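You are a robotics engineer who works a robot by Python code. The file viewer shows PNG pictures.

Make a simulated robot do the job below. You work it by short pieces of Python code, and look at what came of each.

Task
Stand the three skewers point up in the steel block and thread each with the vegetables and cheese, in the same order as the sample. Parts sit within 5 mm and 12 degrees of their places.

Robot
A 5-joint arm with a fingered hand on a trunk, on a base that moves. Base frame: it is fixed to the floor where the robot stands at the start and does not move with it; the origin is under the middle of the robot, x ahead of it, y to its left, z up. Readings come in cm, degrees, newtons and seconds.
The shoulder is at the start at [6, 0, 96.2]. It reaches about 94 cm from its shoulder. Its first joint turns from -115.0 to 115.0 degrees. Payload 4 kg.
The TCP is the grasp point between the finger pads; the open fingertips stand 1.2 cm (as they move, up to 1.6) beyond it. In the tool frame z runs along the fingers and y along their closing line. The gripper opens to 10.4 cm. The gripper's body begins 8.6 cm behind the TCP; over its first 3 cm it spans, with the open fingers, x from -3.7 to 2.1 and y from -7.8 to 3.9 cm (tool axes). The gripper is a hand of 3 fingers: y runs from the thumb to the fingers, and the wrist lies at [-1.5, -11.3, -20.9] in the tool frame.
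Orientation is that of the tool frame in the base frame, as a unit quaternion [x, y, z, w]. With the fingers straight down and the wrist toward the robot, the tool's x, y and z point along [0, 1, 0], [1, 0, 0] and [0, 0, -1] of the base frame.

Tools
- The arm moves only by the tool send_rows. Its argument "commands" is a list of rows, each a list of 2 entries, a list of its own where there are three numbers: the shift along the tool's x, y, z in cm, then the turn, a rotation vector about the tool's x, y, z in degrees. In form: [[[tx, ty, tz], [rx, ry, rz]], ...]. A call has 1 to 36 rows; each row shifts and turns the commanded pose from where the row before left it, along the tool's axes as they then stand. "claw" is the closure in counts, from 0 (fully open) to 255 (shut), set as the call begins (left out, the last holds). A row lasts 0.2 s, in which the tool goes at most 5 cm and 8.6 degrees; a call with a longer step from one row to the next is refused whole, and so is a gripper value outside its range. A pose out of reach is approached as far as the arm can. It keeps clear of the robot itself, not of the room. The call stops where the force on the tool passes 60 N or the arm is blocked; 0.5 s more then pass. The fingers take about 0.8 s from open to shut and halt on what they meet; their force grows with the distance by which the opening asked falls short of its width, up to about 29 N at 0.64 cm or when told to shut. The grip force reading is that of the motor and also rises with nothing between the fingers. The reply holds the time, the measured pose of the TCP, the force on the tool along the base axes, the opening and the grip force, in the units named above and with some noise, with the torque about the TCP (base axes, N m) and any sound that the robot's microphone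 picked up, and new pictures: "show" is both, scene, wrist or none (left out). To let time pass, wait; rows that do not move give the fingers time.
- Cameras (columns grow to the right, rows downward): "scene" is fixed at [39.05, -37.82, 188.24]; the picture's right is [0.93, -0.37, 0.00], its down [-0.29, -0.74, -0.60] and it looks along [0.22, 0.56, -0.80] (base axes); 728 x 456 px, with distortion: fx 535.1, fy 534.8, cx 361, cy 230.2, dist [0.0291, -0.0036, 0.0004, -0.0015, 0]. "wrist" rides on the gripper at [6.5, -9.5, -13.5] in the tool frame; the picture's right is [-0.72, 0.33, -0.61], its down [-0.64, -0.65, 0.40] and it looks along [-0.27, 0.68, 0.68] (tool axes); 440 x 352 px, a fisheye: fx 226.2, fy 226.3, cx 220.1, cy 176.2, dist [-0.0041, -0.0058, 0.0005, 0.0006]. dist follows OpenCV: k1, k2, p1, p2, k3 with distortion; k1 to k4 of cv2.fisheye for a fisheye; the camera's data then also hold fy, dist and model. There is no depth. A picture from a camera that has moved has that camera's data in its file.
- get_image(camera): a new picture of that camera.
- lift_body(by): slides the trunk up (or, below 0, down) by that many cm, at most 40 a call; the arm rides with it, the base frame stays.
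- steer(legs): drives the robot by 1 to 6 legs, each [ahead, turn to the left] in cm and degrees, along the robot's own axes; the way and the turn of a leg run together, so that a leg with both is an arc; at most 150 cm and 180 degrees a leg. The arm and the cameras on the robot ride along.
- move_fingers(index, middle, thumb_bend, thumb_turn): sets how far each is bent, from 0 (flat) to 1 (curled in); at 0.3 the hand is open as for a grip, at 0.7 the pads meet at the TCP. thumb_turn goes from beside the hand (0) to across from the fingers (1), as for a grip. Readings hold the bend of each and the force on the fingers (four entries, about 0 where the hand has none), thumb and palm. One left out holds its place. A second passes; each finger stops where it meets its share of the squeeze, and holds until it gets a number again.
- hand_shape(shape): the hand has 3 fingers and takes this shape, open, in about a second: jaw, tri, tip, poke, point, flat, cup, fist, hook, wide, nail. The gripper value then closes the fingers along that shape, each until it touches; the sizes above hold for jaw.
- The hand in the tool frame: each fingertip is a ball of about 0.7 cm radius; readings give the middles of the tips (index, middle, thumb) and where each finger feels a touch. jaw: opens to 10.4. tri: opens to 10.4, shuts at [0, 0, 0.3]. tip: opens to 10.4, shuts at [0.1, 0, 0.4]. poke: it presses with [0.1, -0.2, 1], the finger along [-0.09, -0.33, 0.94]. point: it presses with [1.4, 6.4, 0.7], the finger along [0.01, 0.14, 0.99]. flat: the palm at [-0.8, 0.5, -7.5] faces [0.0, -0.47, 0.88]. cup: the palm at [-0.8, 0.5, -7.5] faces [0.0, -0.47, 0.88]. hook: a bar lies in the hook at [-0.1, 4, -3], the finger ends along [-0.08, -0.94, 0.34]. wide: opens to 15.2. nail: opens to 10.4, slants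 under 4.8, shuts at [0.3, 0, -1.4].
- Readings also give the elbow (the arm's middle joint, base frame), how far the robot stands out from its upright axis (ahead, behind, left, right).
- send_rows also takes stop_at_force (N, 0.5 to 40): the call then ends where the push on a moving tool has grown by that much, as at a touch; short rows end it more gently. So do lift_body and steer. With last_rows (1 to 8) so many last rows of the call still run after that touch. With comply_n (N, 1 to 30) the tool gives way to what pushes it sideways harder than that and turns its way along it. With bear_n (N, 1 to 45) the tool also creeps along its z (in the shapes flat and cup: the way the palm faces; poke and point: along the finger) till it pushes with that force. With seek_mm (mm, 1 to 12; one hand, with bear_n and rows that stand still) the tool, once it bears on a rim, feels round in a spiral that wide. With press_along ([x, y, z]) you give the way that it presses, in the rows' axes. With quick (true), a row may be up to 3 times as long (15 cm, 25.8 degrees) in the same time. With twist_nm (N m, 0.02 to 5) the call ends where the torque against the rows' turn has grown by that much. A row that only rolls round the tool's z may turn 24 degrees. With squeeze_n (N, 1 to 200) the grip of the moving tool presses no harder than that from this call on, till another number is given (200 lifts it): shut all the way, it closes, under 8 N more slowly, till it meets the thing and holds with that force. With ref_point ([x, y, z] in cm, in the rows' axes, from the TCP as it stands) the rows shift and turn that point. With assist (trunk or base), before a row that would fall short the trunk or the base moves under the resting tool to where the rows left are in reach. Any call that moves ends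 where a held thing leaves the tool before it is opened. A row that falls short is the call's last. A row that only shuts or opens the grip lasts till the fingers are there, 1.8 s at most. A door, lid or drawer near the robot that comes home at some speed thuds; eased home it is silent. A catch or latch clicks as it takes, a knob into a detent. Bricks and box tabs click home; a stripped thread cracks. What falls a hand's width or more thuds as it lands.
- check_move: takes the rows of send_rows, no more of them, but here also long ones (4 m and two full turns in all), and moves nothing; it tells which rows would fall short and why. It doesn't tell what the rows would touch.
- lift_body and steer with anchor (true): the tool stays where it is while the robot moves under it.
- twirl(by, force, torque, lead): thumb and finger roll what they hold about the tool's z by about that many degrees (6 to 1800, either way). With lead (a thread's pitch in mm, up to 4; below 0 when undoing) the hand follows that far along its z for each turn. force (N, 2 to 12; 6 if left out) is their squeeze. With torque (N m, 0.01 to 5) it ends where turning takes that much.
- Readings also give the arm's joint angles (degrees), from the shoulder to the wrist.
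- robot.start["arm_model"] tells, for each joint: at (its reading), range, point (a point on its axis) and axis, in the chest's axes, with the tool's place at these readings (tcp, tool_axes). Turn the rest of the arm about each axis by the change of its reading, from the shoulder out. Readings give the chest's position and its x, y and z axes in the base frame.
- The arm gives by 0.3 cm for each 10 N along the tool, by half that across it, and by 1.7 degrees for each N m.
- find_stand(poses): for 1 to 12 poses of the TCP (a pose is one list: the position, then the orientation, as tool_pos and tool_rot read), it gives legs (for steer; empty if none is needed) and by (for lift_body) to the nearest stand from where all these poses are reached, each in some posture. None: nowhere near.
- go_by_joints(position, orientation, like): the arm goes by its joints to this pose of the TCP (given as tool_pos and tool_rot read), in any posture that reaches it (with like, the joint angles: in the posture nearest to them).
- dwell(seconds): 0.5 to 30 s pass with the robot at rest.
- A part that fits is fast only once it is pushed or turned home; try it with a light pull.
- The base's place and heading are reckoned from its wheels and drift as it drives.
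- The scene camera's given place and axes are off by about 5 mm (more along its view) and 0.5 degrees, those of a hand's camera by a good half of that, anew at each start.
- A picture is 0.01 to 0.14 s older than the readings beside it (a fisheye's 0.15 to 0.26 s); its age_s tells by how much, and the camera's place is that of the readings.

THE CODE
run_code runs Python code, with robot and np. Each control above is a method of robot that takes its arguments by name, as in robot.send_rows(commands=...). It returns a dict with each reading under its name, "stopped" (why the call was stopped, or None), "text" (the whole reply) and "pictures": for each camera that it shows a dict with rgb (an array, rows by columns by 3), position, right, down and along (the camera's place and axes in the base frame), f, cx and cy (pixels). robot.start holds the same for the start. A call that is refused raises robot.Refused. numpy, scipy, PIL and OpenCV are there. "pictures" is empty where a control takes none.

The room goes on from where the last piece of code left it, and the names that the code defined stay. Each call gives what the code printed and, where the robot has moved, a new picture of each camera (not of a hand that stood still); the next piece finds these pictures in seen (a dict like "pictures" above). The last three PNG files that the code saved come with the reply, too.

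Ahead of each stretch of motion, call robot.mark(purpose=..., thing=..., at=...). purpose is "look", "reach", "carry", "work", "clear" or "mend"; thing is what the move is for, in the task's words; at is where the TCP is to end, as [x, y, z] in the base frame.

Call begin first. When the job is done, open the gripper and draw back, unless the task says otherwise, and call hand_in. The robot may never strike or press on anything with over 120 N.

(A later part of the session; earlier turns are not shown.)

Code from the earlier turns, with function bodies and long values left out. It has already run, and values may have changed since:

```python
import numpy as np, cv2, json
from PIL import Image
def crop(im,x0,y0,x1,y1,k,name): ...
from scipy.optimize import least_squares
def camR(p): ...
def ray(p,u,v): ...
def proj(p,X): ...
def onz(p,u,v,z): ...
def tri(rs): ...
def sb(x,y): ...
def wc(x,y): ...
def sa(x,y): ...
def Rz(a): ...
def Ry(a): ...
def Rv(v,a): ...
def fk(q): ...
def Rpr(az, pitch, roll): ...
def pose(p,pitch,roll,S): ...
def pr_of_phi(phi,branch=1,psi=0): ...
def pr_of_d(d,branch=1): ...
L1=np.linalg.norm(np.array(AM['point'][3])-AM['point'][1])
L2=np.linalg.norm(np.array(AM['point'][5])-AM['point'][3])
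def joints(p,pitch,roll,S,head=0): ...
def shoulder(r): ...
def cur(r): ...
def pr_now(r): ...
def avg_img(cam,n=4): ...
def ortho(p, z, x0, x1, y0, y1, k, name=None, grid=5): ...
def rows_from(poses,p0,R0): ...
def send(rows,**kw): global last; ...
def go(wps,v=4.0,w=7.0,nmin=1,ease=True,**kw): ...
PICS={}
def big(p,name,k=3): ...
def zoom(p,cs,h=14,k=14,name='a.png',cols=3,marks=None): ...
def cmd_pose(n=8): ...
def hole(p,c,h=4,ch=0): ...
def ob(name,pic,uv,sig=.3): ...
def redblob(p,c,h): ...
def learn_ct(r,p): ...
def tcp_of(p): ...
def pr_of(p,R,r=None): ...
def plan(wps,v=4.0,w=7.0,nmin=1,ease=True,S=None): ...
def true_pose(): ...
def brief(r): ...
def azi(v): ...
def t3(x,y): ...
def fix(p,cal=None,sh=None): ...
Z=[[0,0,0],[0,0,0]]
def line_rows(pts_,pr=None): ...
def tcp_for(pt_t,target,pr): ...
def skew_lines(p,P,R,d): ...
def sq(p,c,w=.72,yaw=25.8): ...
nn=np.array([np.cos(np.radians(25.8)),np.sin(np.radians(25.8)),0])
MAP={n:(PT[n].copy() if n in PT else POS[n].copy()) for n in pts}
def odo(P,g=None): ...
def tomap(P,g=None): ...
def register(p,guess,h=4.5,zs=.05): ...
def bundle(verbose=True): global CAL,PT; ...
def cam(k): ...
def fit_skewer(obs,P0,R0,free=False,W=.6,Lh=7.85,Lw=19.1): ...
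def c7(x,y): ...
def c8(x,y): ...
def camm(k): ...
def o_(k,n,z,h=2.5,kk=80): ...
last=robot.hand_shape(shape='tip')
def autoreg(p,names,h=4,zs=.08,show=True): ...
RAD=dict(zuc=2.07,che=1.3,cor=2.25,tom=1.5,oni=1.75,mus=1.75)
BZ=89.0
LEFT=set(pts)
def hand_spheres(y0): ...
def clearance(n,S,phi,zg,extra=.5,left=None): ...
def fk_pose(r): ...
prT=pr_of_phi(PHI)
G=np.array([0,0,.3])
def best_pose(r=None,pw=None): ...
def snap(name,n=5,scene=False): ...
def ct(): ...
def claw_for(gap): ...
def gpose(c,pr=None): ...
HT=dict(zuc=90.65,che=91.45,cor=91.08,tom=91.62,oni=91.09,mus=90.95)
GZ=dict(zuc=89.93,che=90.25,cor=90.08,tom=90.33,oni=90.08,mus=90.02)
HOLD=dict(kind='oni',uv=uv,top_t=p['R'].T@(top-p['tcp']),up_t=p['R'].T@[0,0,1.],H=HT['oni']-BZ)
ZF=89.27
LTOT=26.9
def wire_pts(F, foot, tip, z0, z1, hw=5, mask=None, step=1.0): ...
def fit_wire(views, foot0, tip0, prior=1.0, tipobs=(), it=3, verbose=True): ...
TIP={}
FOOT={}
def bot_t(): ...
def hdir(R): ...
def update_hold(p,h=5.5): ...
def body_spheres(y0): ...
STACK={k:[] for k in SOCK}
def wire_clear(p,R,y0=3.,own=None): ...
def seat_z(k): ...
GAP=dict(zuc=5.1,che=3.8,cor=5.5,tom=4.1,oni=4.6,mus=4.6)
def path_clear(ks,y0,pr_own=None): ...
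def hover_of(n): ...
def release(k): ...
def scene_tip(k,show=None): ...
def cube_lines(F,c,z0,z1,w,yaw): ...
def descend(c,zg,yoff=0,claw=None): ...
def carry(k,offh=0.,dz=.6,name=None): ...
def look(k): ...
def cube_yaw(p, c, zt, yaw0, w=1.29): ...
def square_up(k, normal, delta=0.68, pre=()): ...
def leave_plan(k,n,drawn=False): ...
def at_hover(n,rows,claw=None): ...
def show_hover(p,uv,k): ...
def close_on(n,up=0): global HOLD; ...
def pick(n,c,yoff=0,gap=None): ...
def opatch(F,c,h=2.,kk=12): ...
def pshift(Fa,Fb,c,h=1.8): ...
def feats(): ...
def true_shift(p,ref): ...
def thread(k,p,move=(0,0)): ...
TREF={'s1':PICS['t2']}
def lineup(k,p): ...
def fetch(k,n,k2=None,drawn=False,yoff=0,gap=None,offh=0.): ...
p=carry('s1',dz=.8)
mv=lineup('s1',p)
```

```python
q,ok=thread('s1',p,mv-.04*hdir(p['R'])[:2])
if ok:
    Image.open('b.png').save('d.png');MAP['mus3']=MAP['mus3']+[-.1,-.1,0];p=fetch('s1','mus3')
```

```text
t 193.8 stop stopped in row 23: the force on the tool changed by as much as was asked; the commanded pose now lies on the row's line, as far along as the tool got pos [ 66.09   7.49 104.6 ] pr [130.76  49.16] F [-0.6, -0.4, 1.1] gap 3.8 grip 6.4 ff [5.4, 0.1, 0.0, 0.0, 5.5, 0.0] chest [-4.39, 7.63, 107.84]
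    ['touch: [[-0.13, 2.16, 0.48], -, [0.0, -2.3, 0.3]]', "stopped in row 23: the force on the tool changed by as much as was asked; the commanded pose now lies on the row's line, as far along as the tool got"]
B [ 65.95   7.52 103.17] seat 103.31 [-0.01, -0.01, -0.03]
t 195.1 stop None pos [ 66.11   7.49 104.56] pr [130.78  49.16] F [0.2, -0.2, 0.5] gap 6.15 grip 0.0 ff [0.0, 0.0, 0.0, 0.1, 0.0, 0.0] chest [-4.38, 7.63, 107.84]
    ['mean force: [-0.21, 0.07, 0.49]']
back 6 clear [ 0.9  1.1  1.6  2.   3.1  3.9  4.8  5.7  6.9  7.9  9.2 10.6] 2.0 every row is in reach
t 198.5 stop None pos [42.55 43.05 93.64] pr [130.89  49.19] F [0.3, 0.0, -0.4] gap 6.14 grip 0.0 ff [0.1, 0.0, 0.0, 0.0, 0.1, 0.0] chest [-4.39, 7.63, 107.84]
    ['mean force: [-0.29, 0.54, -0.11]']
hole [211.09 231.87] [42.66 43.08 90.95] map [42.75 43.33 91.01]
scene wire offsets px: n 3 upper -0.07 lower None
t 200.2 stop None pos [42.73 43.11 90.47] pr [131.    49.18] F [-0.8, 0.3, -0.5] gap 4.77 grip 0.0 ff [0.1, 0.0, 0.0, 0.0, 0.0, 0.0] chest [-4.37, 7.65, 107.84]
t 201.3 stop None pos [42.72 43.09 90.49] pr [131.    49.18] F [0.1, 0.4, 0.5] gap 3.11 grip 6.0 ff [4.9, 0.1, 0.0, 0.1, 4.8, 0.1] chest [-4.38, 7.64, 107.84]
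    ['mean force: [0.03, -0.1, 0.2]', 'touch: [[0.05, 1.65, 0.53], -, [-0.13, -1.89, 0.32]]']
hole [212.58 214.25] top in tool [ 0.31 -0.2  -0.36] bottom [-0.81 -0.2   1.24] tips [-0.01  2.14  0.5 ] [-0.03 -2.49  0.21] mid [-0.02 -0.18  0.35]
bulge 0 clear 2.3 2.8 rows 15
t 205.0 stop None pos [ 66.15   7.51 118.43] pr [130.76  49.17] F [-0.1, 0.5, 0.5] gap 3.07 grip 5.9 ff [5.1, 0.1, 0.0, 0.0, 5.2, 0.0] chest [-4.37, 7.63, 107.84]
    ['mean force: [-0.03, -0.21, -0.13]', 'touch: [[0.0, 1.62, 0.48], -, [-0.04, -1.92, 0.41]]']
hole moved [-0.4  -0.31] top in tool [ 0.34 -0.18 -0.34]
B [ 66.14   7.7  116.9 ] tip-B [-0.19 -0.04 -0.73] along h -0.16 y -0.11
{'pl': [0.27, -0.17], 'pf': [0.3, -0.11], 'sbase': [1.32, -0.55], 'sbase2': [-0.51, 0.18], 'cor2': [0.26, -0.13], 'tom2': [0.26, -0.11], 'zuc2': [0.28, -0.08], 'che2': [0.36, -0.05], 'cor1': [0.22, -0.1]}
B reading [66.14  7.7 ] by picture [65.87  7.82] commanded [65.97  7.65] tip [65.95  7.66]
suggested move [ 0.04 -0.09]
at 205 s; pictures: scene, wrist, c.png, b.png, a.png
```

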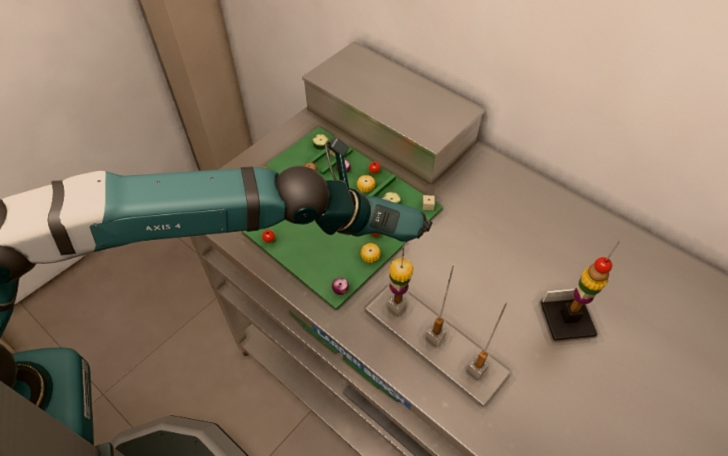

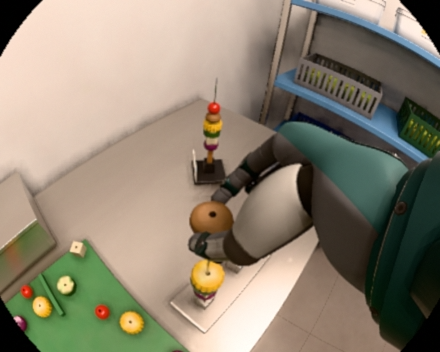

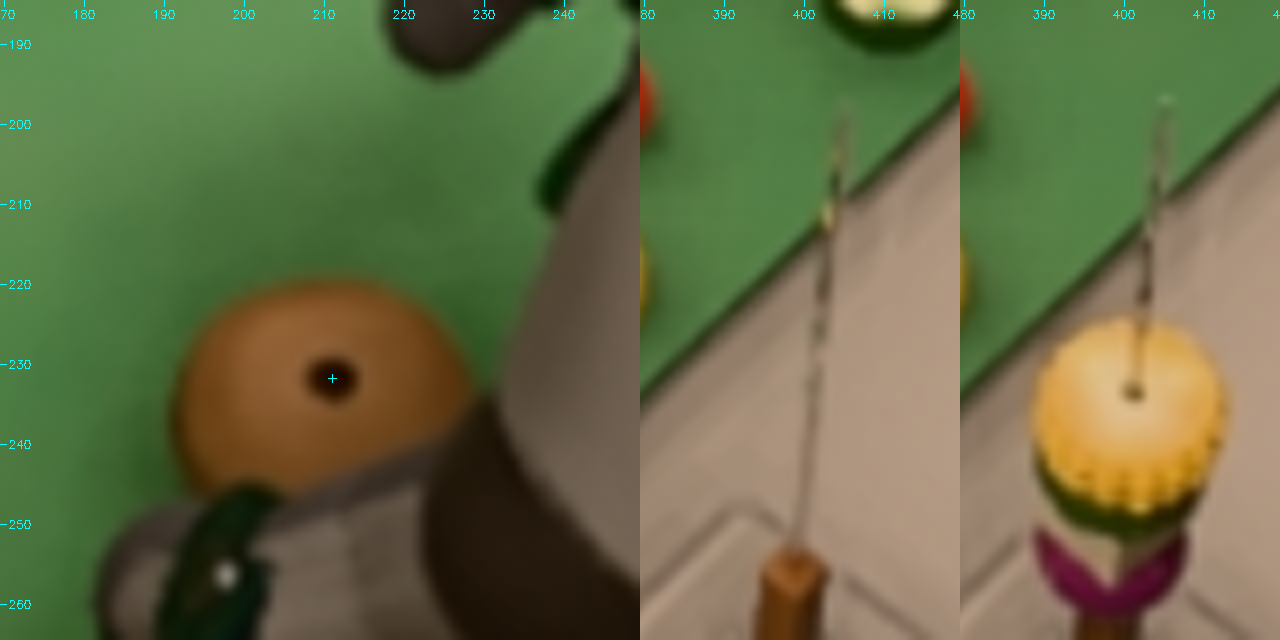

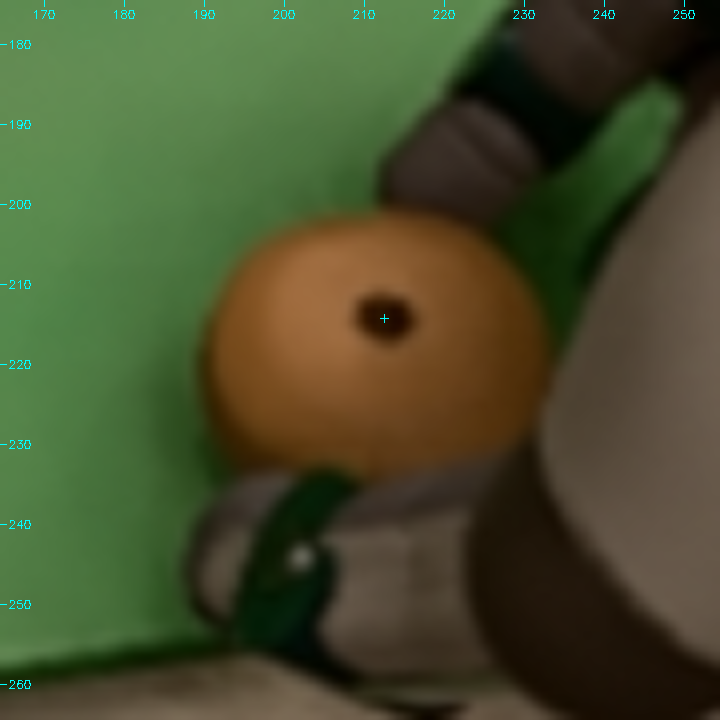

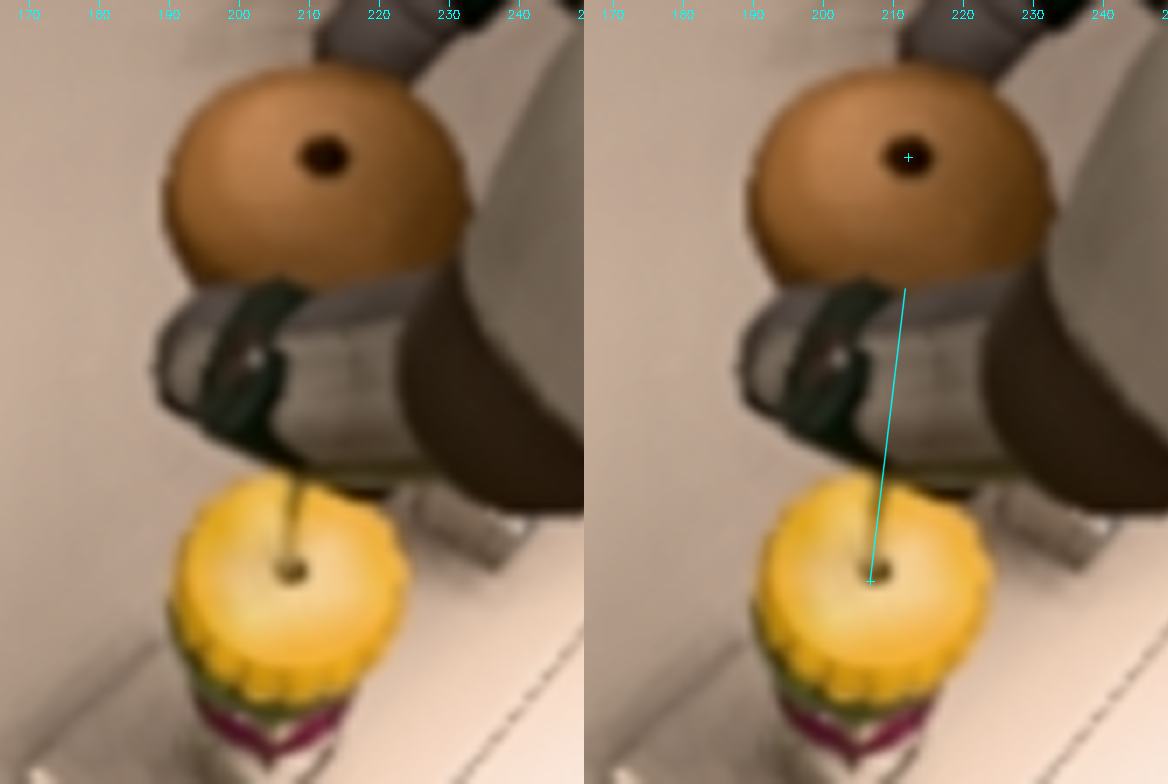

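```python
q,ok=thread('s1',p,(0.0,-.11))
if ok:
    Image.open('b.png').save('d.png');p=fetch('s1','tom3')
```

```text
t 212.2 stop stopped in row 22: the force on the tool changed by as much as was asked; the commanded pose now lies on the row's line, as far along as the tool got pos [ 65.92   7.45 106.8 ] pr [130.78  49.08] F [-0.7, 0.1, 1.2] gap 2.86 grip 6.4 ff [5.8, 0.0, 0.0, 0.1, 6.1, 0.0] chest [-4.39, 7.63, 107.84]
    ['touch: [[-0.17, 1.61, 0.55], -, [-0.15, -1.93, 0.43]]', "stopped in row 22: the force on the tool changed by as much as was asked; the commanded pose now lies on the row's line, as far along as the tool got"]
B [ 65.95   7.63 105.23] seat 105.39 [-0.01, -0.01, 0.0]
t 213.5 stop None pos [ 66.06   7.34 106.81] pr [130.74  49.  ] F [0.0, -0.6, 0.5] gap 5.16 grip 0.0 ff [0.0, 0.2, 0.0, 0.0, 0.0, 0.0] chest [-4.38, 7.63, 107.84]
    ['mean force: [0.15, -0.12, 0.54]']
back 6 clear [ 0.5  0.8  1.5  2.   3.1  3.7  4.6  5.4  6.3  7.4  8.6 10. ] 2.0 every row is in reach
t 216.4 stop None pos [46.74 34.8  93.36] pr [130.74  49.26] F [0.8, 1.0, -0.3] gap 5.06 grip 0.1 ff [0.0, 0.0, 0.1, 0.0, 0.0, 0.0] chest [-4.4, 7.63, 107.84]
    ['mean force: [-0.47, 0.49, -0.2]']
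hole [208.94 227.08] [46.73 35.06 91.62] map [46.81 34.93 91.68]
scene wire offsets px: n 3 upper -0.05 lower None
t 218.1 stop None pos [46.79 34.95 90.6 ] pr [130.84  49.41] F [0.3, -1.3, 0.0] gap 4.13 grip 0.1 ff [0.0, 0.0, 0.1, 0.0, 0.0, 0.0] chest [-4.38, 7.64, 107.84]
t 219.4 stop None pos [46.77 34.94 90.6 ] pr [130.86  49.41] F [-0.2, 0.8, -0.5] gap 2.16 grip 6.1 ff [6.1, 0.1, 0.0, 0.1, 6.2, 0.0] chest [-4.38, 7.64, 107.84]
    ['mean force: [0.21, 0.01, 0.03]', 'touch: [[0.1, 1.36, 0.44], -, [0.01, -1.45, 0.31]]']
hole [213.68 209.66] top in tool [ 0.63 -0.19 -0.9 ] bottom [-0.88 -0.19  1.24] tips [-0.02  1.77  0.39] [-0.03 -2.2   0.37] mid [-0.03 -0.22  0.38]
at 219 s; pictures: scene, wrist, a.png, c.png, b.png
```

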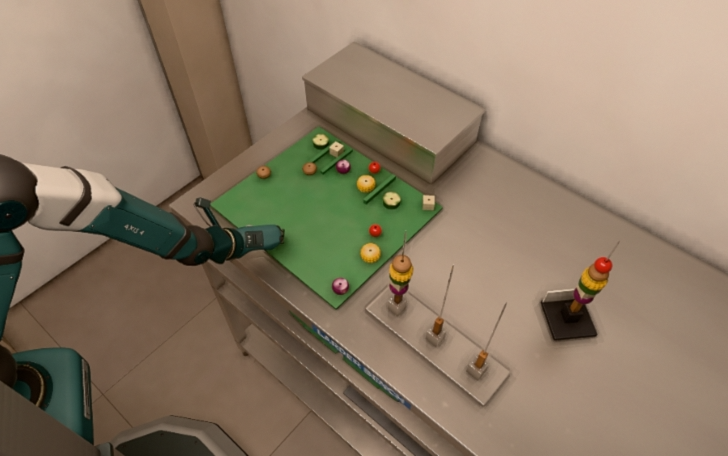

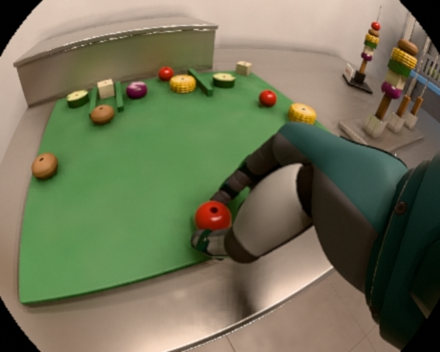

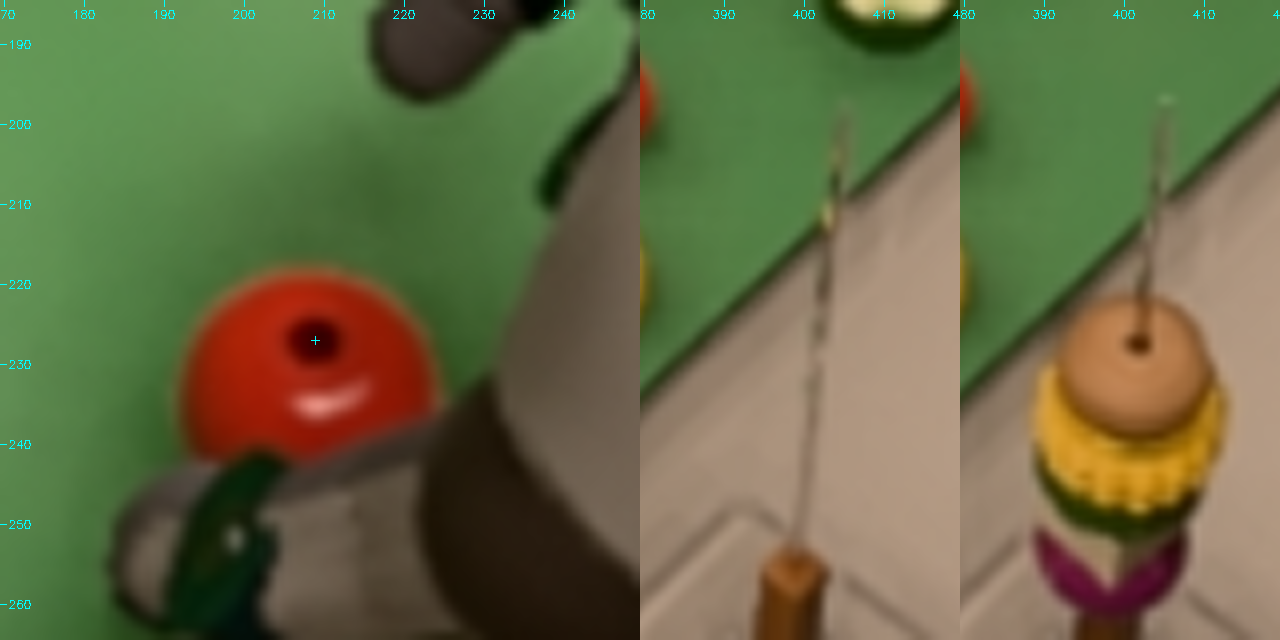

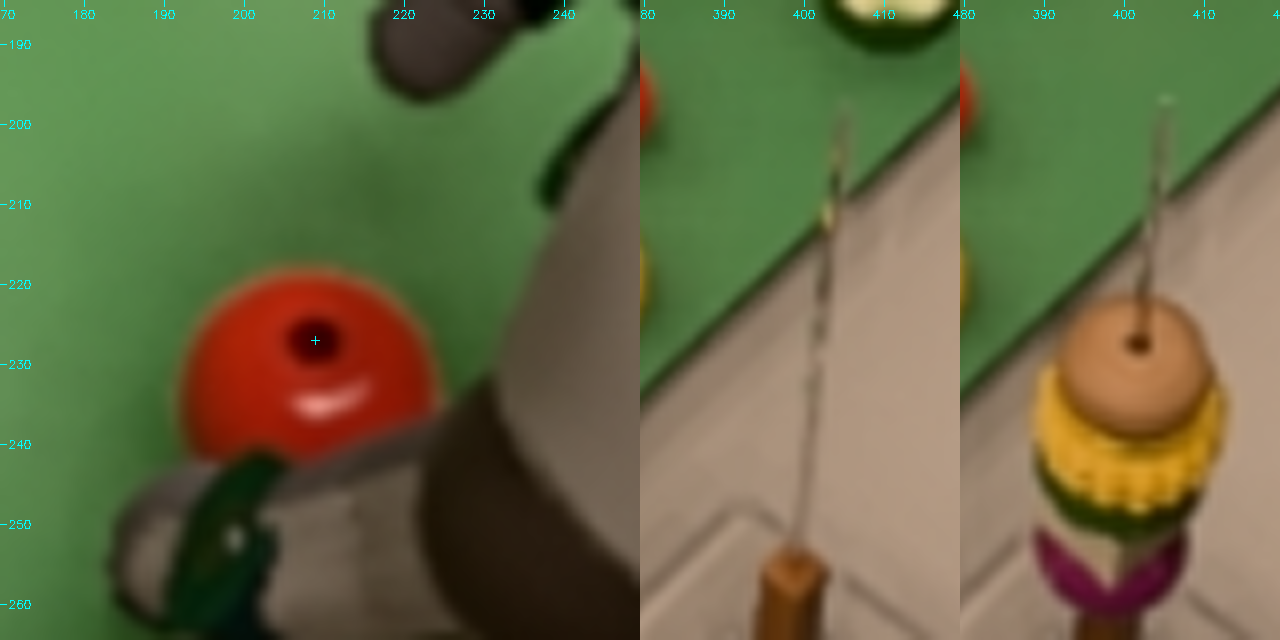

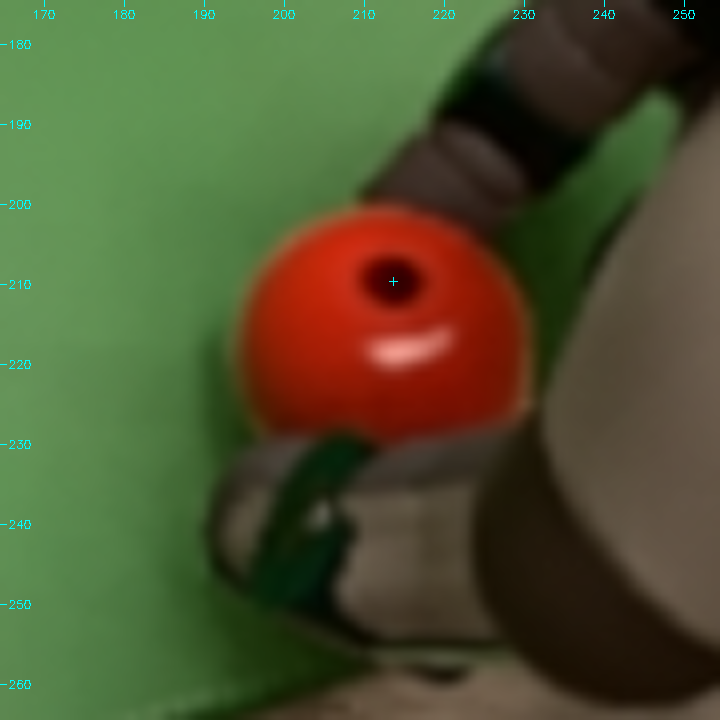

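```python
import inspect
def close_on(n,up=0):
    global HOLD
    kind=n[:3];pc,Rc=cmd_pose()
    send(line_rows([pc+[0,0,up]],prT)+[Z] if up else [Z],claw=255,squeeze_n=6)
    p=snap('g_'+n);F=fix(p);uv=hole(p,proj(F,np.r_[(p['tcp']+p['R']@G)[:2],HT[kind]]),5.5);top=onz(F,*uv,HT[kind])
    HOLD=dict(kind=kind,name=n,uv=uv,top_t=p['R'].T@(top-p['tcp']),up_t=p['R'].T@[0,0,1.],H=HT[kind]-BZ);LEFT.discard(n)
    T=np.array(last['fingertips']);print('hole',uv,'top in tool',HOLD['top_t'],'bottom',bot_t(),'tips',T[0],T[2],'mid',(T[0]+T[2])/2)
    zoom(p,[(210,220)],h=45,k=8,name='b.png',cols=1,marks=[uv])
    return p if -1.1<last['finger_gap']-2*RAD[kind]<.7 else None
p=carry('s1',dz=.8)
if p is not None:
    mv=lineup('s1',p);print(mv)
```

```text
bulge 0 clear 2.4 2.9 rows 13
t 222.6 stop None pos [ 66.11   7.61 118.59] pr [130.81  49.4 ] F [-0.1, -0.2, -0.5] gap 2.06 grip 6.1 ff [6.0, 0.0, 0.0, 0.0, 6.0, 0.1] chest [-4.39, 7.64, 107.84]
    ['mean force: [0.43, -0.35, 0.35]', 'touch: [[0.04, 1.22, 0.4], -, [-0.08, -1.51, 0.21]]']
hole moved [-0.44 -0.22] top in tool [ 0.66 -0.19 -0.88]
B [ 66.04   7.75 117.  ] tip-B [-0.09 -0.09 -0.83] along h -0.13 y 0.00
{'pl': [0.09, -0.12], 'pf': [0.12, -0.08], 'sbase': [0.51, -0.41], 'sbase2': [0.17, -0.21], 'cor2': [0.14, -0.06], 'tom2': [0.16, -0.02], 'zuc2': [0.23, -0.0], 'che2': [0.29, -0.04], 'cor1': [0.2, 0.05]}
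B reading [66.04  7.75] by picture [65.87  7.81] commanded [65.98  7.67] tip [65.95  7.66]
[ 0.03 -0.1 ]
at 223 s; pictures: scene, wrist, a.png
```

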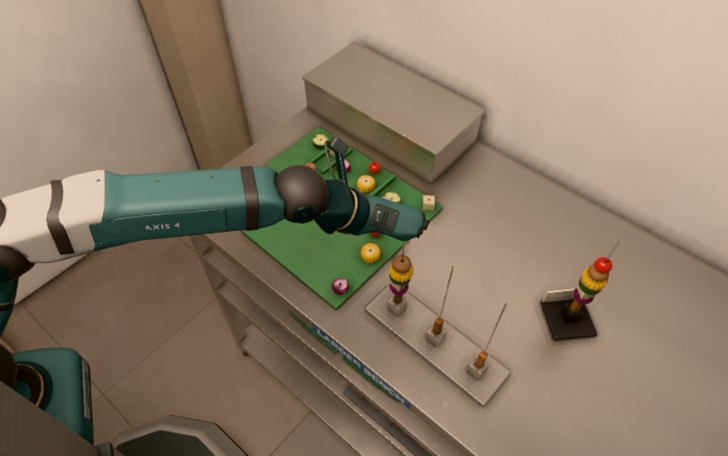

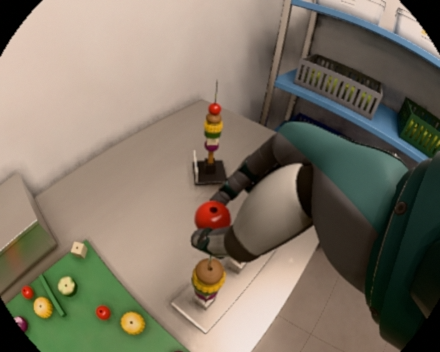

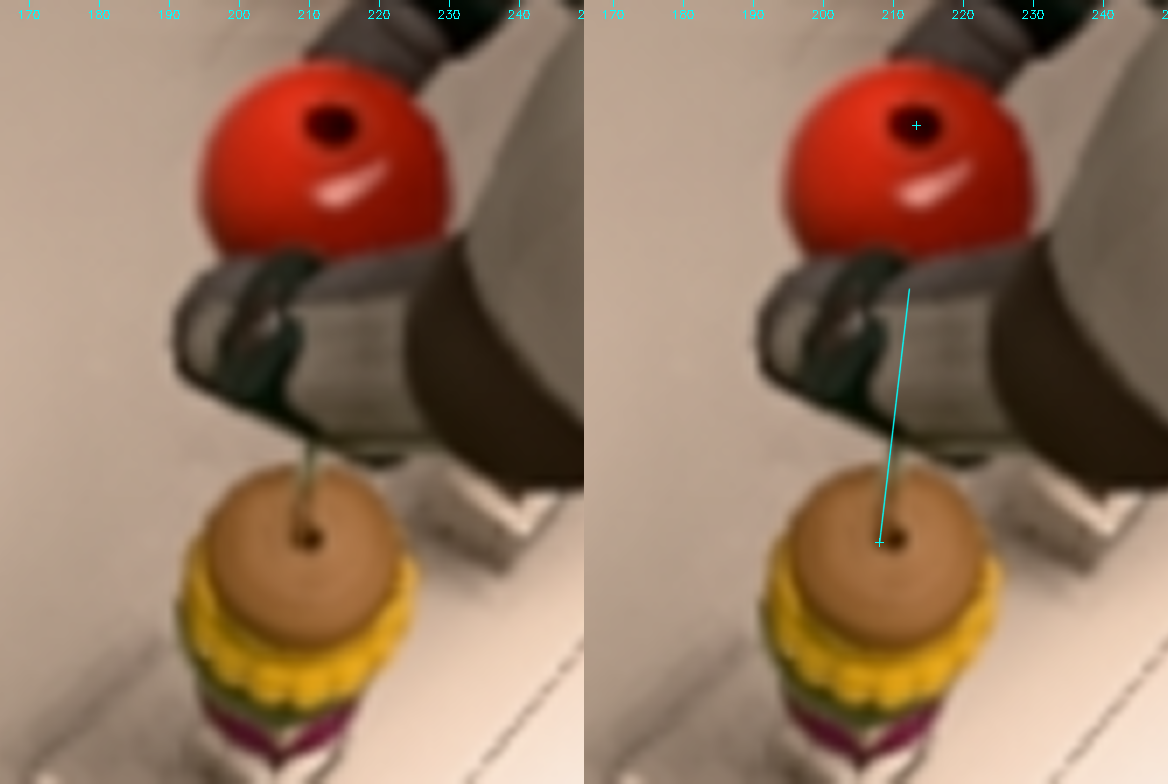

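```python
q,ok=thread('s1',p,mv);print(ok)
```

```text
t 228.8 stop stopped in row 20: the force on the tool changed by as much as was asked; the commanded pose now lies on the row's line, as far along as the tool got pos [ 66.33   7.55 108.61] pr [130.79  49.37] F [0.2, 0.9, -0.2] gap 2.0 grip 5.6 ff [5.6, 0.0, 0.0, 0.0, 5.5, 0.0] chest [-4.38, 7.63, 107.84]
    ['touch: [[0.06, 1.34, 0.44], -, [0.06, -1.46, 0.21]]', "stopped in row 20: the force on the tool changed by as much as was asked; the commanded pose now lies on the row's line, as far along as the tool got"]
B [ 66.15   7.66 107.08] seat 107.34 [-0.02, 0.02, -0.02]
True
at 229 s; pictures: scene, wrist, b.png
```

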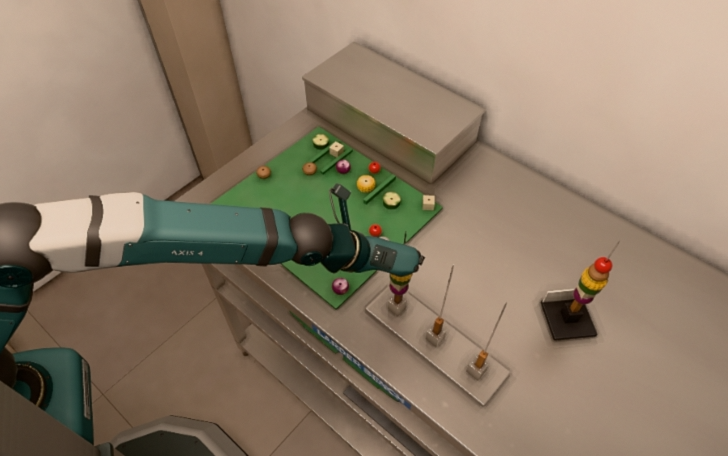

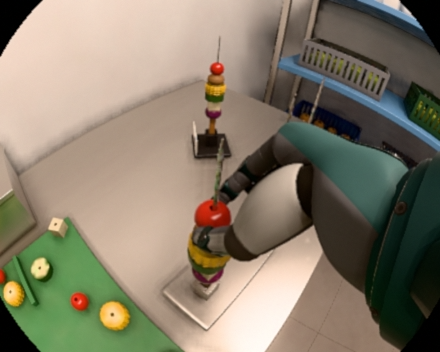

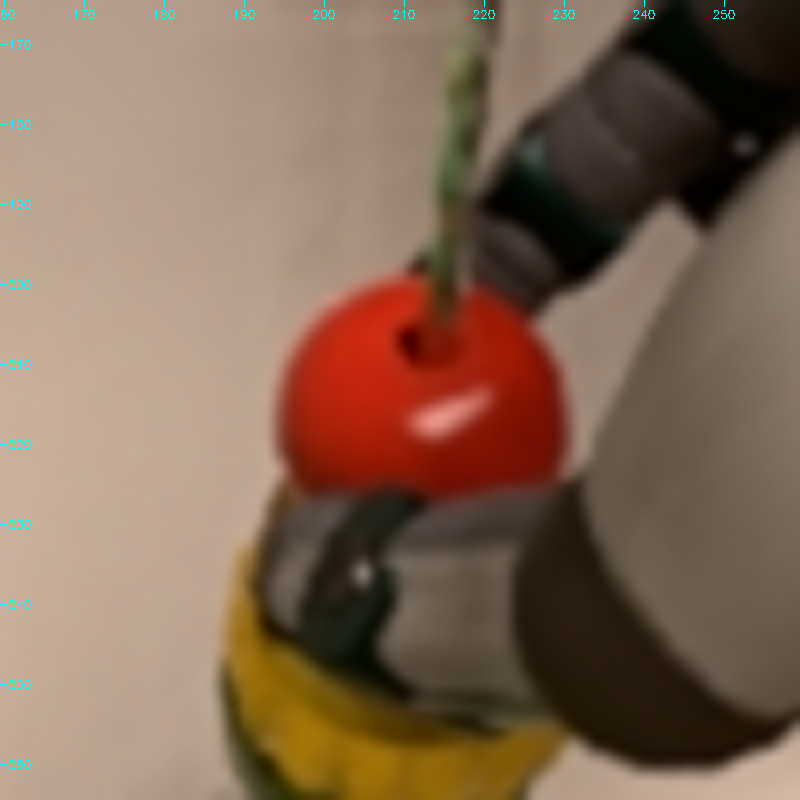

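```python
print(last['joint angles'],last['elbow'],last['stands out'])
ss_=np.array([-nn[1],nn[0],0]);print(nn,ss_)
PICS['sc']=avg_img('scene',4);FS=cam('sc')
for uv,z in [((190,187),0),((100,240),0),((5,298),0),((190,212),88.5),((305,108),88.5),((430,450),88.5),((530,161),88.5),((720,265),88.5)]:
    P=onz(FS,*uv,z);P=tomap(P);print(uv,P.round(1),'n %.1f s %.1f'%(P@nn,P@ss_))
_st={k:list(v) for k,v in STACK.items()}
STACK['s1']=['oni','che','zuc','cor','mus','tom']
for azd in (-10,-5,0,3,6,9,12,15):
    S=np.r_[TIP['s2'][:2]-58*np.array([np.cos(np.radians(azd)),np.sin(np.radians(azd))]),107.8];o=[]
    for z in (98.2,102,106,110,114,118):
        p_,R,_=pose(np.r_[TIP['s2'][:2],z],*prT,S);o.append(wire_clear(p_,R,3.,'s2')['s1'])
    print(azd,o)
STACK.update(_st);print(STACK)
big(PICS['t_tom3']) if False else None
Image.fromarray(cv2.resize(PICS['h_tom3']['rgb'],None,fx=2,fy=2,interpolation=cv2.INTER_CUBIC)).save('a.png')
Image.fromarray(cv2.resize(PICS['t_tom3']['rgb'],None,fx=2,fy=2,interpolation=cv2.INTER_CUBIC)).save('b.png')
print([ (k,np.round(v['position'],0).tolist()) for k,v in PICS.items() if v['model']=='fisheye'])
```

```text
[94.7, 28.5, 0.0, 85.6, 0.0, 16.6, 49.3] [15.28, 10.99, 136.1] [28.6, 28.6, 32.6, 73.3]
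[0.9  0.44 0.  ] [-0.44  0.9   0.  ]
(190, 187) [ 26.5 144.6  -0.1] n 86.8 s 118.6
(100, 240) [-14.8 128.3  -0.1] n 42.5 s 122.0
(5, 298) [-51.7 112.6  -0.1] n 2.4 s 123.9
(190, 212) [30.8 50.8 88.4] n 49.8 s 32.4
(305, 108) [67.6 76.3 88.4] n 94.1 s 39.3
(430, 450) [ 59.9 -18.6  88.4] n 45.9 s -42.9
(530, 161) [115.   35.8  88.4] n 119.1 s -17.9
(720, 265) [136.5  -6.7  88.4] n 119.9 s -65.5
-10 [2.4, 2.8, 3.1, 3.3, 5.2, 5.9]
-5 [3.0, 3.4, 3.4, 3.5, 5.3, 6.2]
0 [3.6, 3.7, 3.7, 3.8, 5.4, 6.4]
3 [3.9, 3.9, 3.9, 4.0, 5.5, 6.5]
6 [4.1, 4.1, 4.1, 4.1, 5.5, 6.6]
9 [4.3, 4.3, 4.3, 4.3, 5.6, 6.7]
12 [4.4, 4.4, 4.4, 4.4, 5.7, 6.8]
15 [4.6, 4.6, 4.6, 4.6, 5.8, 6.9]
{'s1': ['oni', 'che', 'zuc', 'cor', 'mus'], 's2': [], 's3': []}
[('p1', [59.0, 4.0, 118.0]), ('p2', [60.0, 23.0, 115.0]), ('w0', [54.0, -23.0, 134.0]), ('p3', [61.0, 33.0, 107.0]), ('p3b', [61.0, 33.0, 107.0]), ('p4', [61.0, 33.0, 103.0]), ('p5', [61.0, 33.0, 103.0]), ('p6', [58.0, -6.0, 109.0]), ('p7', [58.0, -6.0, 107.0]), ('p8', [58.0, -6.0, 103.0]), ('p9', [58.0, -6.0, 103.0]), ('p10', [58.0, -6.0, 103.0]), ('p11', [47.0, 34.0, 114.0]), ('p12', [51.0, 37.0, 114.0]), ('p13', [58.0, 45.0, 106.0]), ('p14', [58.0, 45.0, 103.0]), ('p15', [58.0, 45.0, 103.0]), ('p16', [50.0, 16.0, 109.0]), ('p17', [50.0, 12.0, 109.0]), ('p18', [50.0, 12.0, 105.0]), ('p19', [50.0, 12.0, 101.0]), ('p20', [49.0, 39.0, 107.0]), ('p21', [49.0, 38.0, 104.0]), ('p22', [54.0, 3.0, 107.0]), ('p23', [53.0, 2.0, 106.0]), ('p24', [53.0, 2.0, 106.0]), ('p25', [53.0, 2.0, 105.0]), ('p26', [53.0, 2.0, 102.0]), ('p27', [53.0, 2.0, 102.0]), ('p28', [48.0, 21.0, 114.0]), ('h1', [53.0, 56.0, 108.0]), ('g1', [53.0, 56.0, 105.0]), ('g2', [53.0, 56.0, 105.0]), ('t1', [56.0, 11.0, 133.0]), ('t2', [58.0, 13.0, 133.0]), ('t3', [57.0, 13.0, 129.0]), ('t4', [58.0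, 13.0, 113.0]), ('h_che3', [40.0, 31.0, 108.0]), ('g_che3', [40.0, 31.0, 105.0]), ('t_che3', [58.0, 13.0, 133.0]), ('s_che3', [57.0, 12.0, 115.0]), ('n1', [54.0, 12.0, 115.0]), ('n2', [54.0, 12.0, 115.0]), ('h_zuc3', [70.0, 31.0, 108.0]), ('g_zuc3', [70.0, 31.0, 105.0]), ('t_zuc3', [58.0, 12.0, 133.0]), ('s_zuc3', [58.0, 13.0, 118.0]), ('h_cor3', [46.0, 25.0, 108.0]), ('g_cor3', [46.0, 26.0, 105.0]), ('t_cor3', [58.0, 13.0, 133.0]), ('s_cor3', [58.0, 12.0, 119.0]), ('h_mus3', [33.0, 42.0, 108.0]), ('g_mus3', [33.0, 42.0, 105.0]), ('t_mus3', [58.0, 13.0, 133.0]), ('s_mus3', [58.0, 13.0, 121.0]), ('h_tom3', [37.0, 36.0, 108.0]), ('g_tom3', [37.0, 36.0, 105.0]), ('t_tom3', [58.0, 13.0, 133.0]), ('s_tom3', [58.0, 13.0, 123.0])]
at 229 s; pictures: a.png, b.png
```

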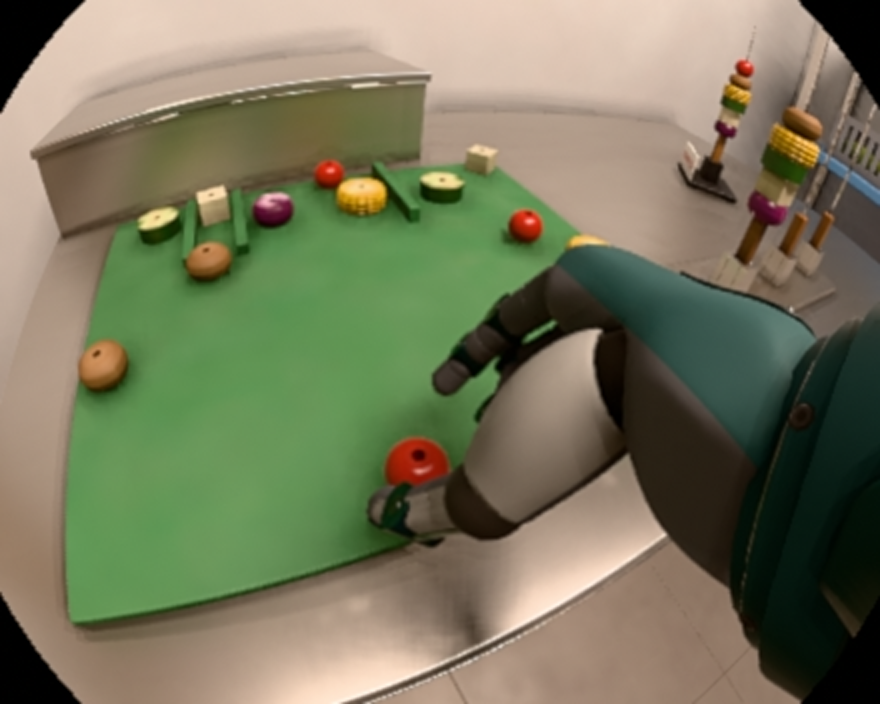

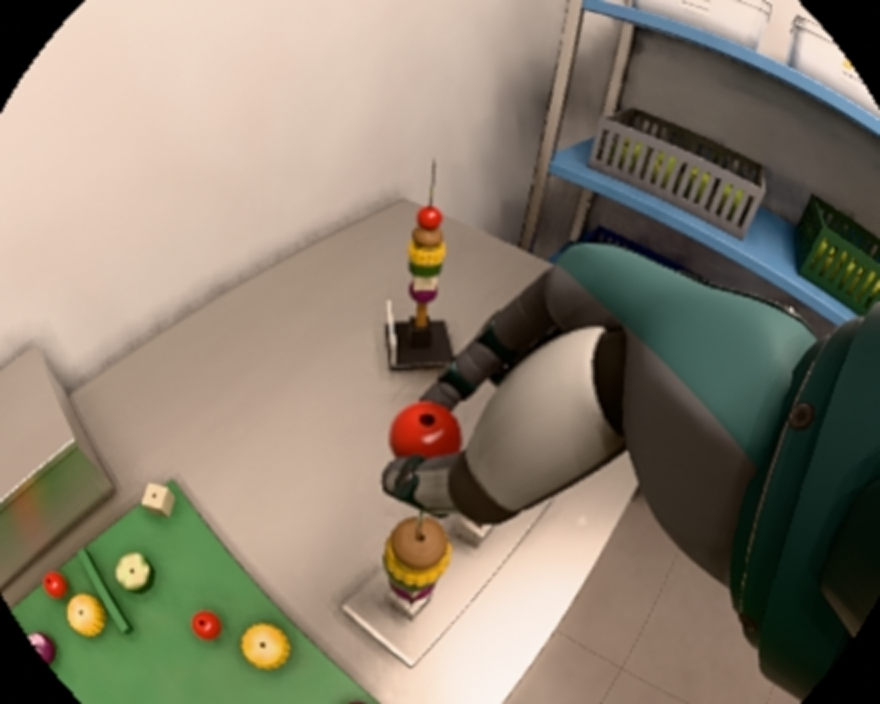

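```python
print(L1,L2)
def sim_legs(b,legs,n=12):
    x,y,h=b;out=[(x,y,h)]
    for d,t in legs:
        for i in range(n):
            hm=np.radians(h+t/n/2);x+=d/n*np.cos(hm);y+=d/n*np.sin(hm);h+=t/n;out.append((x,y,h))
    return np.array(out)
b0=last['robot x, y, heading'];Hn=97.
for tgt_map in ([20,-13,0],[21,-13,0],[20,-11,0]):
    tg=odo(tgt_map)
    def legs_of(x): return [[-5,x[0]],[x[1],0],[-5,Hn-b0[2]-x[0]]]
    r=least_squares(lambda x:sim_legs(b0,legs_of(x))[-1,:2]-tg[:2],[55,-22]);legs=np.round(legs_of(r.x),1).tolist();W=sim_legs(b0,legs)
    Sm=tomap(np.r_[W[-1,:2]+6*np.array([np.cos(np.radians(Hn)),np.sin(np.radians(Hn))]),107.84])
    print(tgt_map,legs,'n max',max(tomap([w[0],w[1],0])@nn for w in W).round(1),'shoulder map',Sm.round(1))
    left=set(LEFT)
    for n in ['oni2','che2','zuc2','cor1','mus2','tom2','oni3','che1','zuc1','cor2','mus1','tom1']:
        print('  ',n,clearance(n,Sm,-35,GZ[n[:3]],left=left));left.discard(n)
        if not left: break
    for k in ('s2','s3'): print('  ',k,[joints(np.r_[TIP[k][:2],z],*prT,odo(Sm),Hn)[0].round(0).tolist() for z in (98,119)])
Image.fromarray(cv2.resize(PICS['sc']['rgb'][180:456,60:560],None,fx=2.4,fy=2.4,interpolation=cv2.INTER_CUBIC)).save('a.png')
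Fw=fix(PICS['t_tom3'])
for uv in [(201,100),(265,126),(318,245),(253,350)]:
    P=tomap(onz(Fw,*uv,88.5));print(uv,P.round(1),'n %.1f s %.1f'%(P@nn,P@ss_))
```

```text
34.13847389676346 35.66419212599663
[20, -13, 0] [[-5.0, 60.5], [-23.0, 0.0], [-5.0, -50.3]] n max 12.6 shoulder map [ 19.2  -7.1 107.8]
   oni2 yaz 9 reach 58.6 rib1 1.05 tom1 1.06
   che2 yaz -9 reach 58.2 box 1.27 zuc2 3.17
   zuc2 yaz -3 reach 54.0 rib2 1.82 tom2 3.58
   cor1 yaz 3 reach 55.7 rib2 0.51 tom1 1.51
   mus2 yaz 15 reach 55.8 rib1 0.64 rib0 1.22
   tom2 yaz -5 reach 44.0 cor2 1.48 rib2 8.66
   oni3 yaz -8 reach 27.7 cor2 5.58 rib2 22.32
   che1 yaz 12 reach 63.7 rib1 0.33 rib0 0.63
   zuc1 yaz 15 reach 65.8 rib0 0.72 box 1.66
   cor2 yaz -8 reach 38.4 rib2 14.00 box 20.43
   mus1 yaz 23 reach 52.8 rib0 5.76 rib1 8.36
   tom1 yaz 3 reach 61.2 box 0.57 rib2 1.91
   s2 [[94.0, 11.0, 133.0, -12.0, 49.0], [94.0, -8.0, 114.0, 24.0, 49.0]]
   s3 [[104.0, 16.0, 125.0, -10.0, 49.0], [104.0, -1.0, 108.0, 24.0, 49.0]]
[21, -13, 0] [[-5.0, 61.5], [-23.8, 0.0], [-5.0, -51.3]] n max 13.5 shoulder map [ 20.1  -7.1 107.8]
   oni2 yaz 9 reach 58.0 tom1 1.04 rib1 1.07
   che2 yaz -9 reach 57.4 box 1.24 zuc2 3.19
   zuc2 yaz -3 reach 53.3 rib2 1.84 tom2 3.56
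   cor1 yaz 4 reach 55.0 rib2 0.54 tom1 1.49
   mus2 yaz 15 reach 55.3 rib1 0.67 rib0 1.19
   tom2 yaz -5 reach 43.2 cor2 1.45 rib2 8.64
   oni3 yaz -8 reach 26.9 cor2 5.54 rib2 22.29
   che1 yaz 12 reach 63.1 rib1 0.35 rib0 0.66
   zuc1 yaz 16 reach 65.2 rib0 0.75 box 1.64
   cor2 yaz -7 reach 37.6 rib2 13.97 box 20.39
   mus1 yaz 24 reach 52.4 rib0 5.77 rib1 8.34
   tom1 yaz 4 reach 60.5 box 0.54 rib2 1.91
   s2 [[94.0, 10.0, 134.0, -13.0, 49.0], [94.0, -9.0, 116.0, 24.0, 49.0]]
   s3 [[104.0, 15.0, 127.0, -11.0, 49.0], [104.0, -3.0, 109.0, 24.0, 49.0]]
[20, -11, 0] [[-5.0, 64.2], [-21.9, 0.0], [-5.0, -54.0]] n max 13.5 shoulder map [ 19.1  -5.1 107.8]
   oni2 yaz 8 reach 57.1 rib1 0.99 tom1 1.08
   che2 yaz -11 reach 57.2 box 1.36 zuc2 3.10
   zuc2 yaz -5 reach 52.8 rib2 1.75 tom2 3.65
   cor1 yaz 2 reach 54.4 rib2 0.46 tom1 1.58
   mus2 yaz 14 reach 54.2 rib1 0.59 rib0 1.27
   tom2 yaz -7 reach 42.8 cor2 1.59 rib2 8.74
   oni3 yaz -11 reach 26.6 cor2 5.73 rib2 22.43
   che1 yaz 11 reach 62.1 rib1 0.30 rib0 0.59
   zuc1 yaz 14 reach 64.2 rib0 0.67 box 1.71
   cor2 yaz -10 reach 37.3 rib2 14.11 box 20.57
   mus1 yaz 23 reach 51.0 rib0 5.75 rib1 8.38
   tom1 yaz 2 reach 59.9 box 0.64 rib2 1.90
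   s2 [[97.0, 10.0, 133.0, -13.0, 49.0], [97.0, -8.0, 115.0, 24.0, 49.0]]
   s3 [[106.0, 16.0, 125.0, -10.0, 49.0], [106.0, -1.0, 107.0, 24.0, 49.0]]
(201, 100) [141.  -19.7  88.4] n 118.3 s -79.1
(265, 126) [114.3 -35.8  88.4] n 87.3 s -82.0
(318, 245) [ 66.2 -20.9  88.4] n 50.5 s -47.6
(253, 350) [52.8  4.8 88.4] n 49.7 s -18.6
at 229 s; pictures: a.png
```

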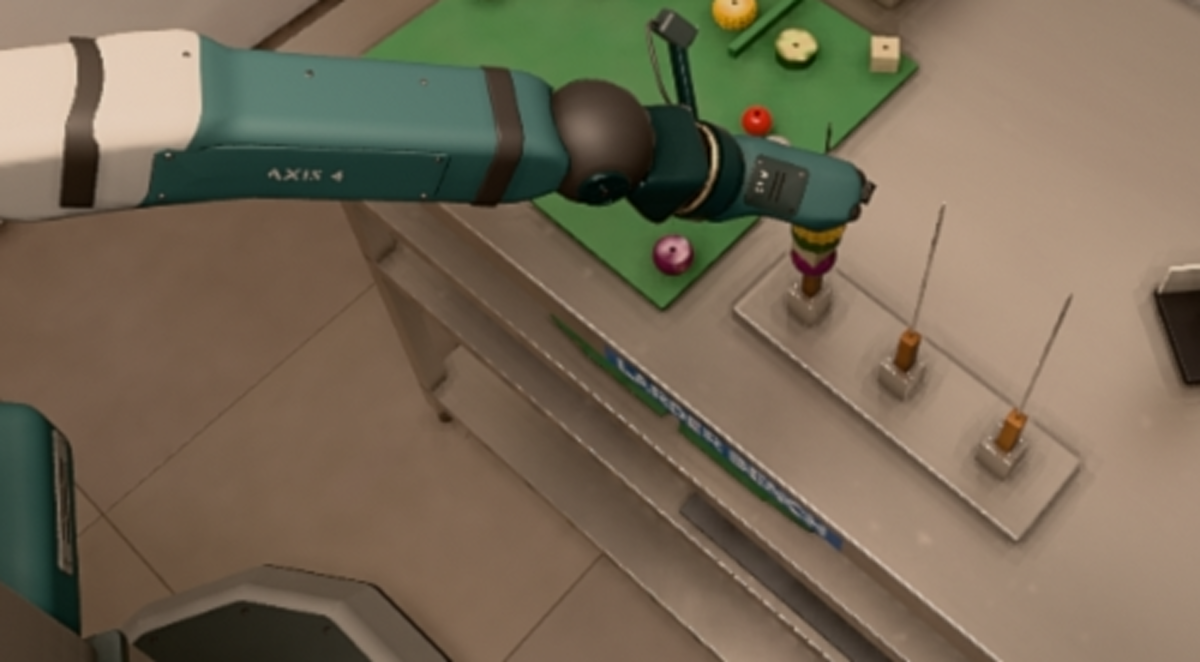

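```python
am=robot.start['arm_model']
print({k:(v if k!='joints' else [(j['at'],j['range']) for j in v]) for k,v in am.items()} if isinstance(am,dict) else am)
Sm=np.array([19.2,-7.1,107.84])
for n in ('oni3','cor2','mus1'):
    for z in (90.2,93.3,97): print(n,z,joints(np.r_[MAP[n][:2],z],*prT,Sm,98.5))
c=odo(MAP['oni3']);p_,R,_=pose(gpose((c[0],c[1],90.1)),*prT,shoulder(last));print(wire_clear(p_,R,3.),clearance('oni3',tomap(shoulder(last)),-35,90.1))
```

```text
{'at': [34.21, 28.94, 0.0, 38.4, 0.0, 75.66, 0.14], 'range': [[-112.0, 112.0], [-18.0, 155.0], [0.0, 0.0], [2.0, 147.0], [0.0, 0.0], [-115.0, 115.0], [-172.0, 172.0]], 'point': [[6.0, 0.0, -9.99], [6.0, 0.0, 0.01], [10.07, -2.77, 8.92], [22.28, -11.07, 27.9], [29.75, -16.15, 35.72], [48.16, -28.66, 45.01], [51.64, -31.02, 39.42]], 'axis': [[0.0, 0.0, -1.0], [0.5622, 0.827, 0.0], [0.0, 0.0, 0.0], [0.5622, 0.827, 0.0], [0.0, 0.0, 0.0], [0.5622, 0.827, 0.0], [0.4978, -0.3383, -0.7986]], 'slides': [False, False, False, False, False, False, False], 'tcp': [58.4, -33.78, 24.09], 'tool_axes': [[0.5638, 0.8259, 0.0015], [0.8259, -0.5638, 0.0001], [0.0009, 0.0012, -1.0]]}
oni3 90.2 (array([ 69.41,  16.96, 145.68, -31.78,  49.32]), np.float64(27.64111481855587))
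oni3 93.3 (array([ 69.41,  10.55, 145.64, -25.34,  49.32]), np.float64(27.6613094883591))
oni3 97 (array([ 69.41,   3.5 , 144.79, -17.43,  49.32]), np.float64(28.136115837047043))
cor2 90.2 (array([ 68.95,  27.17, 125.67, -21.98,  49.32]), np.float64(38.346154234689045))
cor2 93.3 (array([ 68.95,  22.56, 125.64, -17.34,  49.32]), np.float64(38.360713741909926))
cor2 97 (array([ 68.95,  17.44, 124.96, -11.54,  49.32]), np.float64(38.704487214969035))
mus1 90.2 (array([37.76, 43.3 , 93.93, -6.38, 49.32]), np.float64(52.82452398048595))
mus1 93.3 (array([37.76, 39.95, 93.91, -3.  , 49.32]), np.float64(52.83509390512268))
mus1 97 (array([37.76, 36.29, 93.28,  1.29, 49.32]), np.float64(53.085215641909905))
{'s1': 4.4, 's2': 15.9, 's3': 25.8} yaz -36 reach 43.9 cor2 7.03 tom2 13.70
at 229 s; pictures: none, as the robot has not moved
```

```python
release('s1')
rows,ks=leave_plan('s1','oni3')
p,c,uv=at_hover('oni3',rows,claw_for(GAP['oni']+.1) if last['finger_gap']<GAP['oni'] else None);show_hover(p,uv,'s1')
```

```text
t 230.1 stop None pos [ 66.33   7.54 108.63] pr [130.78  49.37] F [0.1, 0.0, -0.3] gap 4.6 grip 0.0 ff [0.0, 0.1, 0.0, 0.0, 0.0, 0.1] chest [-4.38, 7.63, 107.84]
    ['mean force: [0.19, -0.04, -0.09]']
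back 6 clear [0.3 0.6 1.5 1.6 2.  1.9 1.8 1.8 1.9 2.1 2.4 2.9] 1.6 every row is in reach
t 232.2 stop None pos [56.96 16.42 93.31] pr [130.93  49.24] F [0.7, 0.2, 0.2] gap 4.62 grip 0.0 ff [0.0, 0.0, 0.1, 0.0, 0.1, 0.1] chest [-4.39, 7.63, 107.84]
    ['mean force: [-0.23, 0.63, -0.14]']
hole [209.5  231.34] [56.86 16.78 91.09] map [56.96 16.67 91.18]
scene wire offsets px: n 3 upper -0.06 lower None
at 232 s; pictures: scene, wrist, a.png
```

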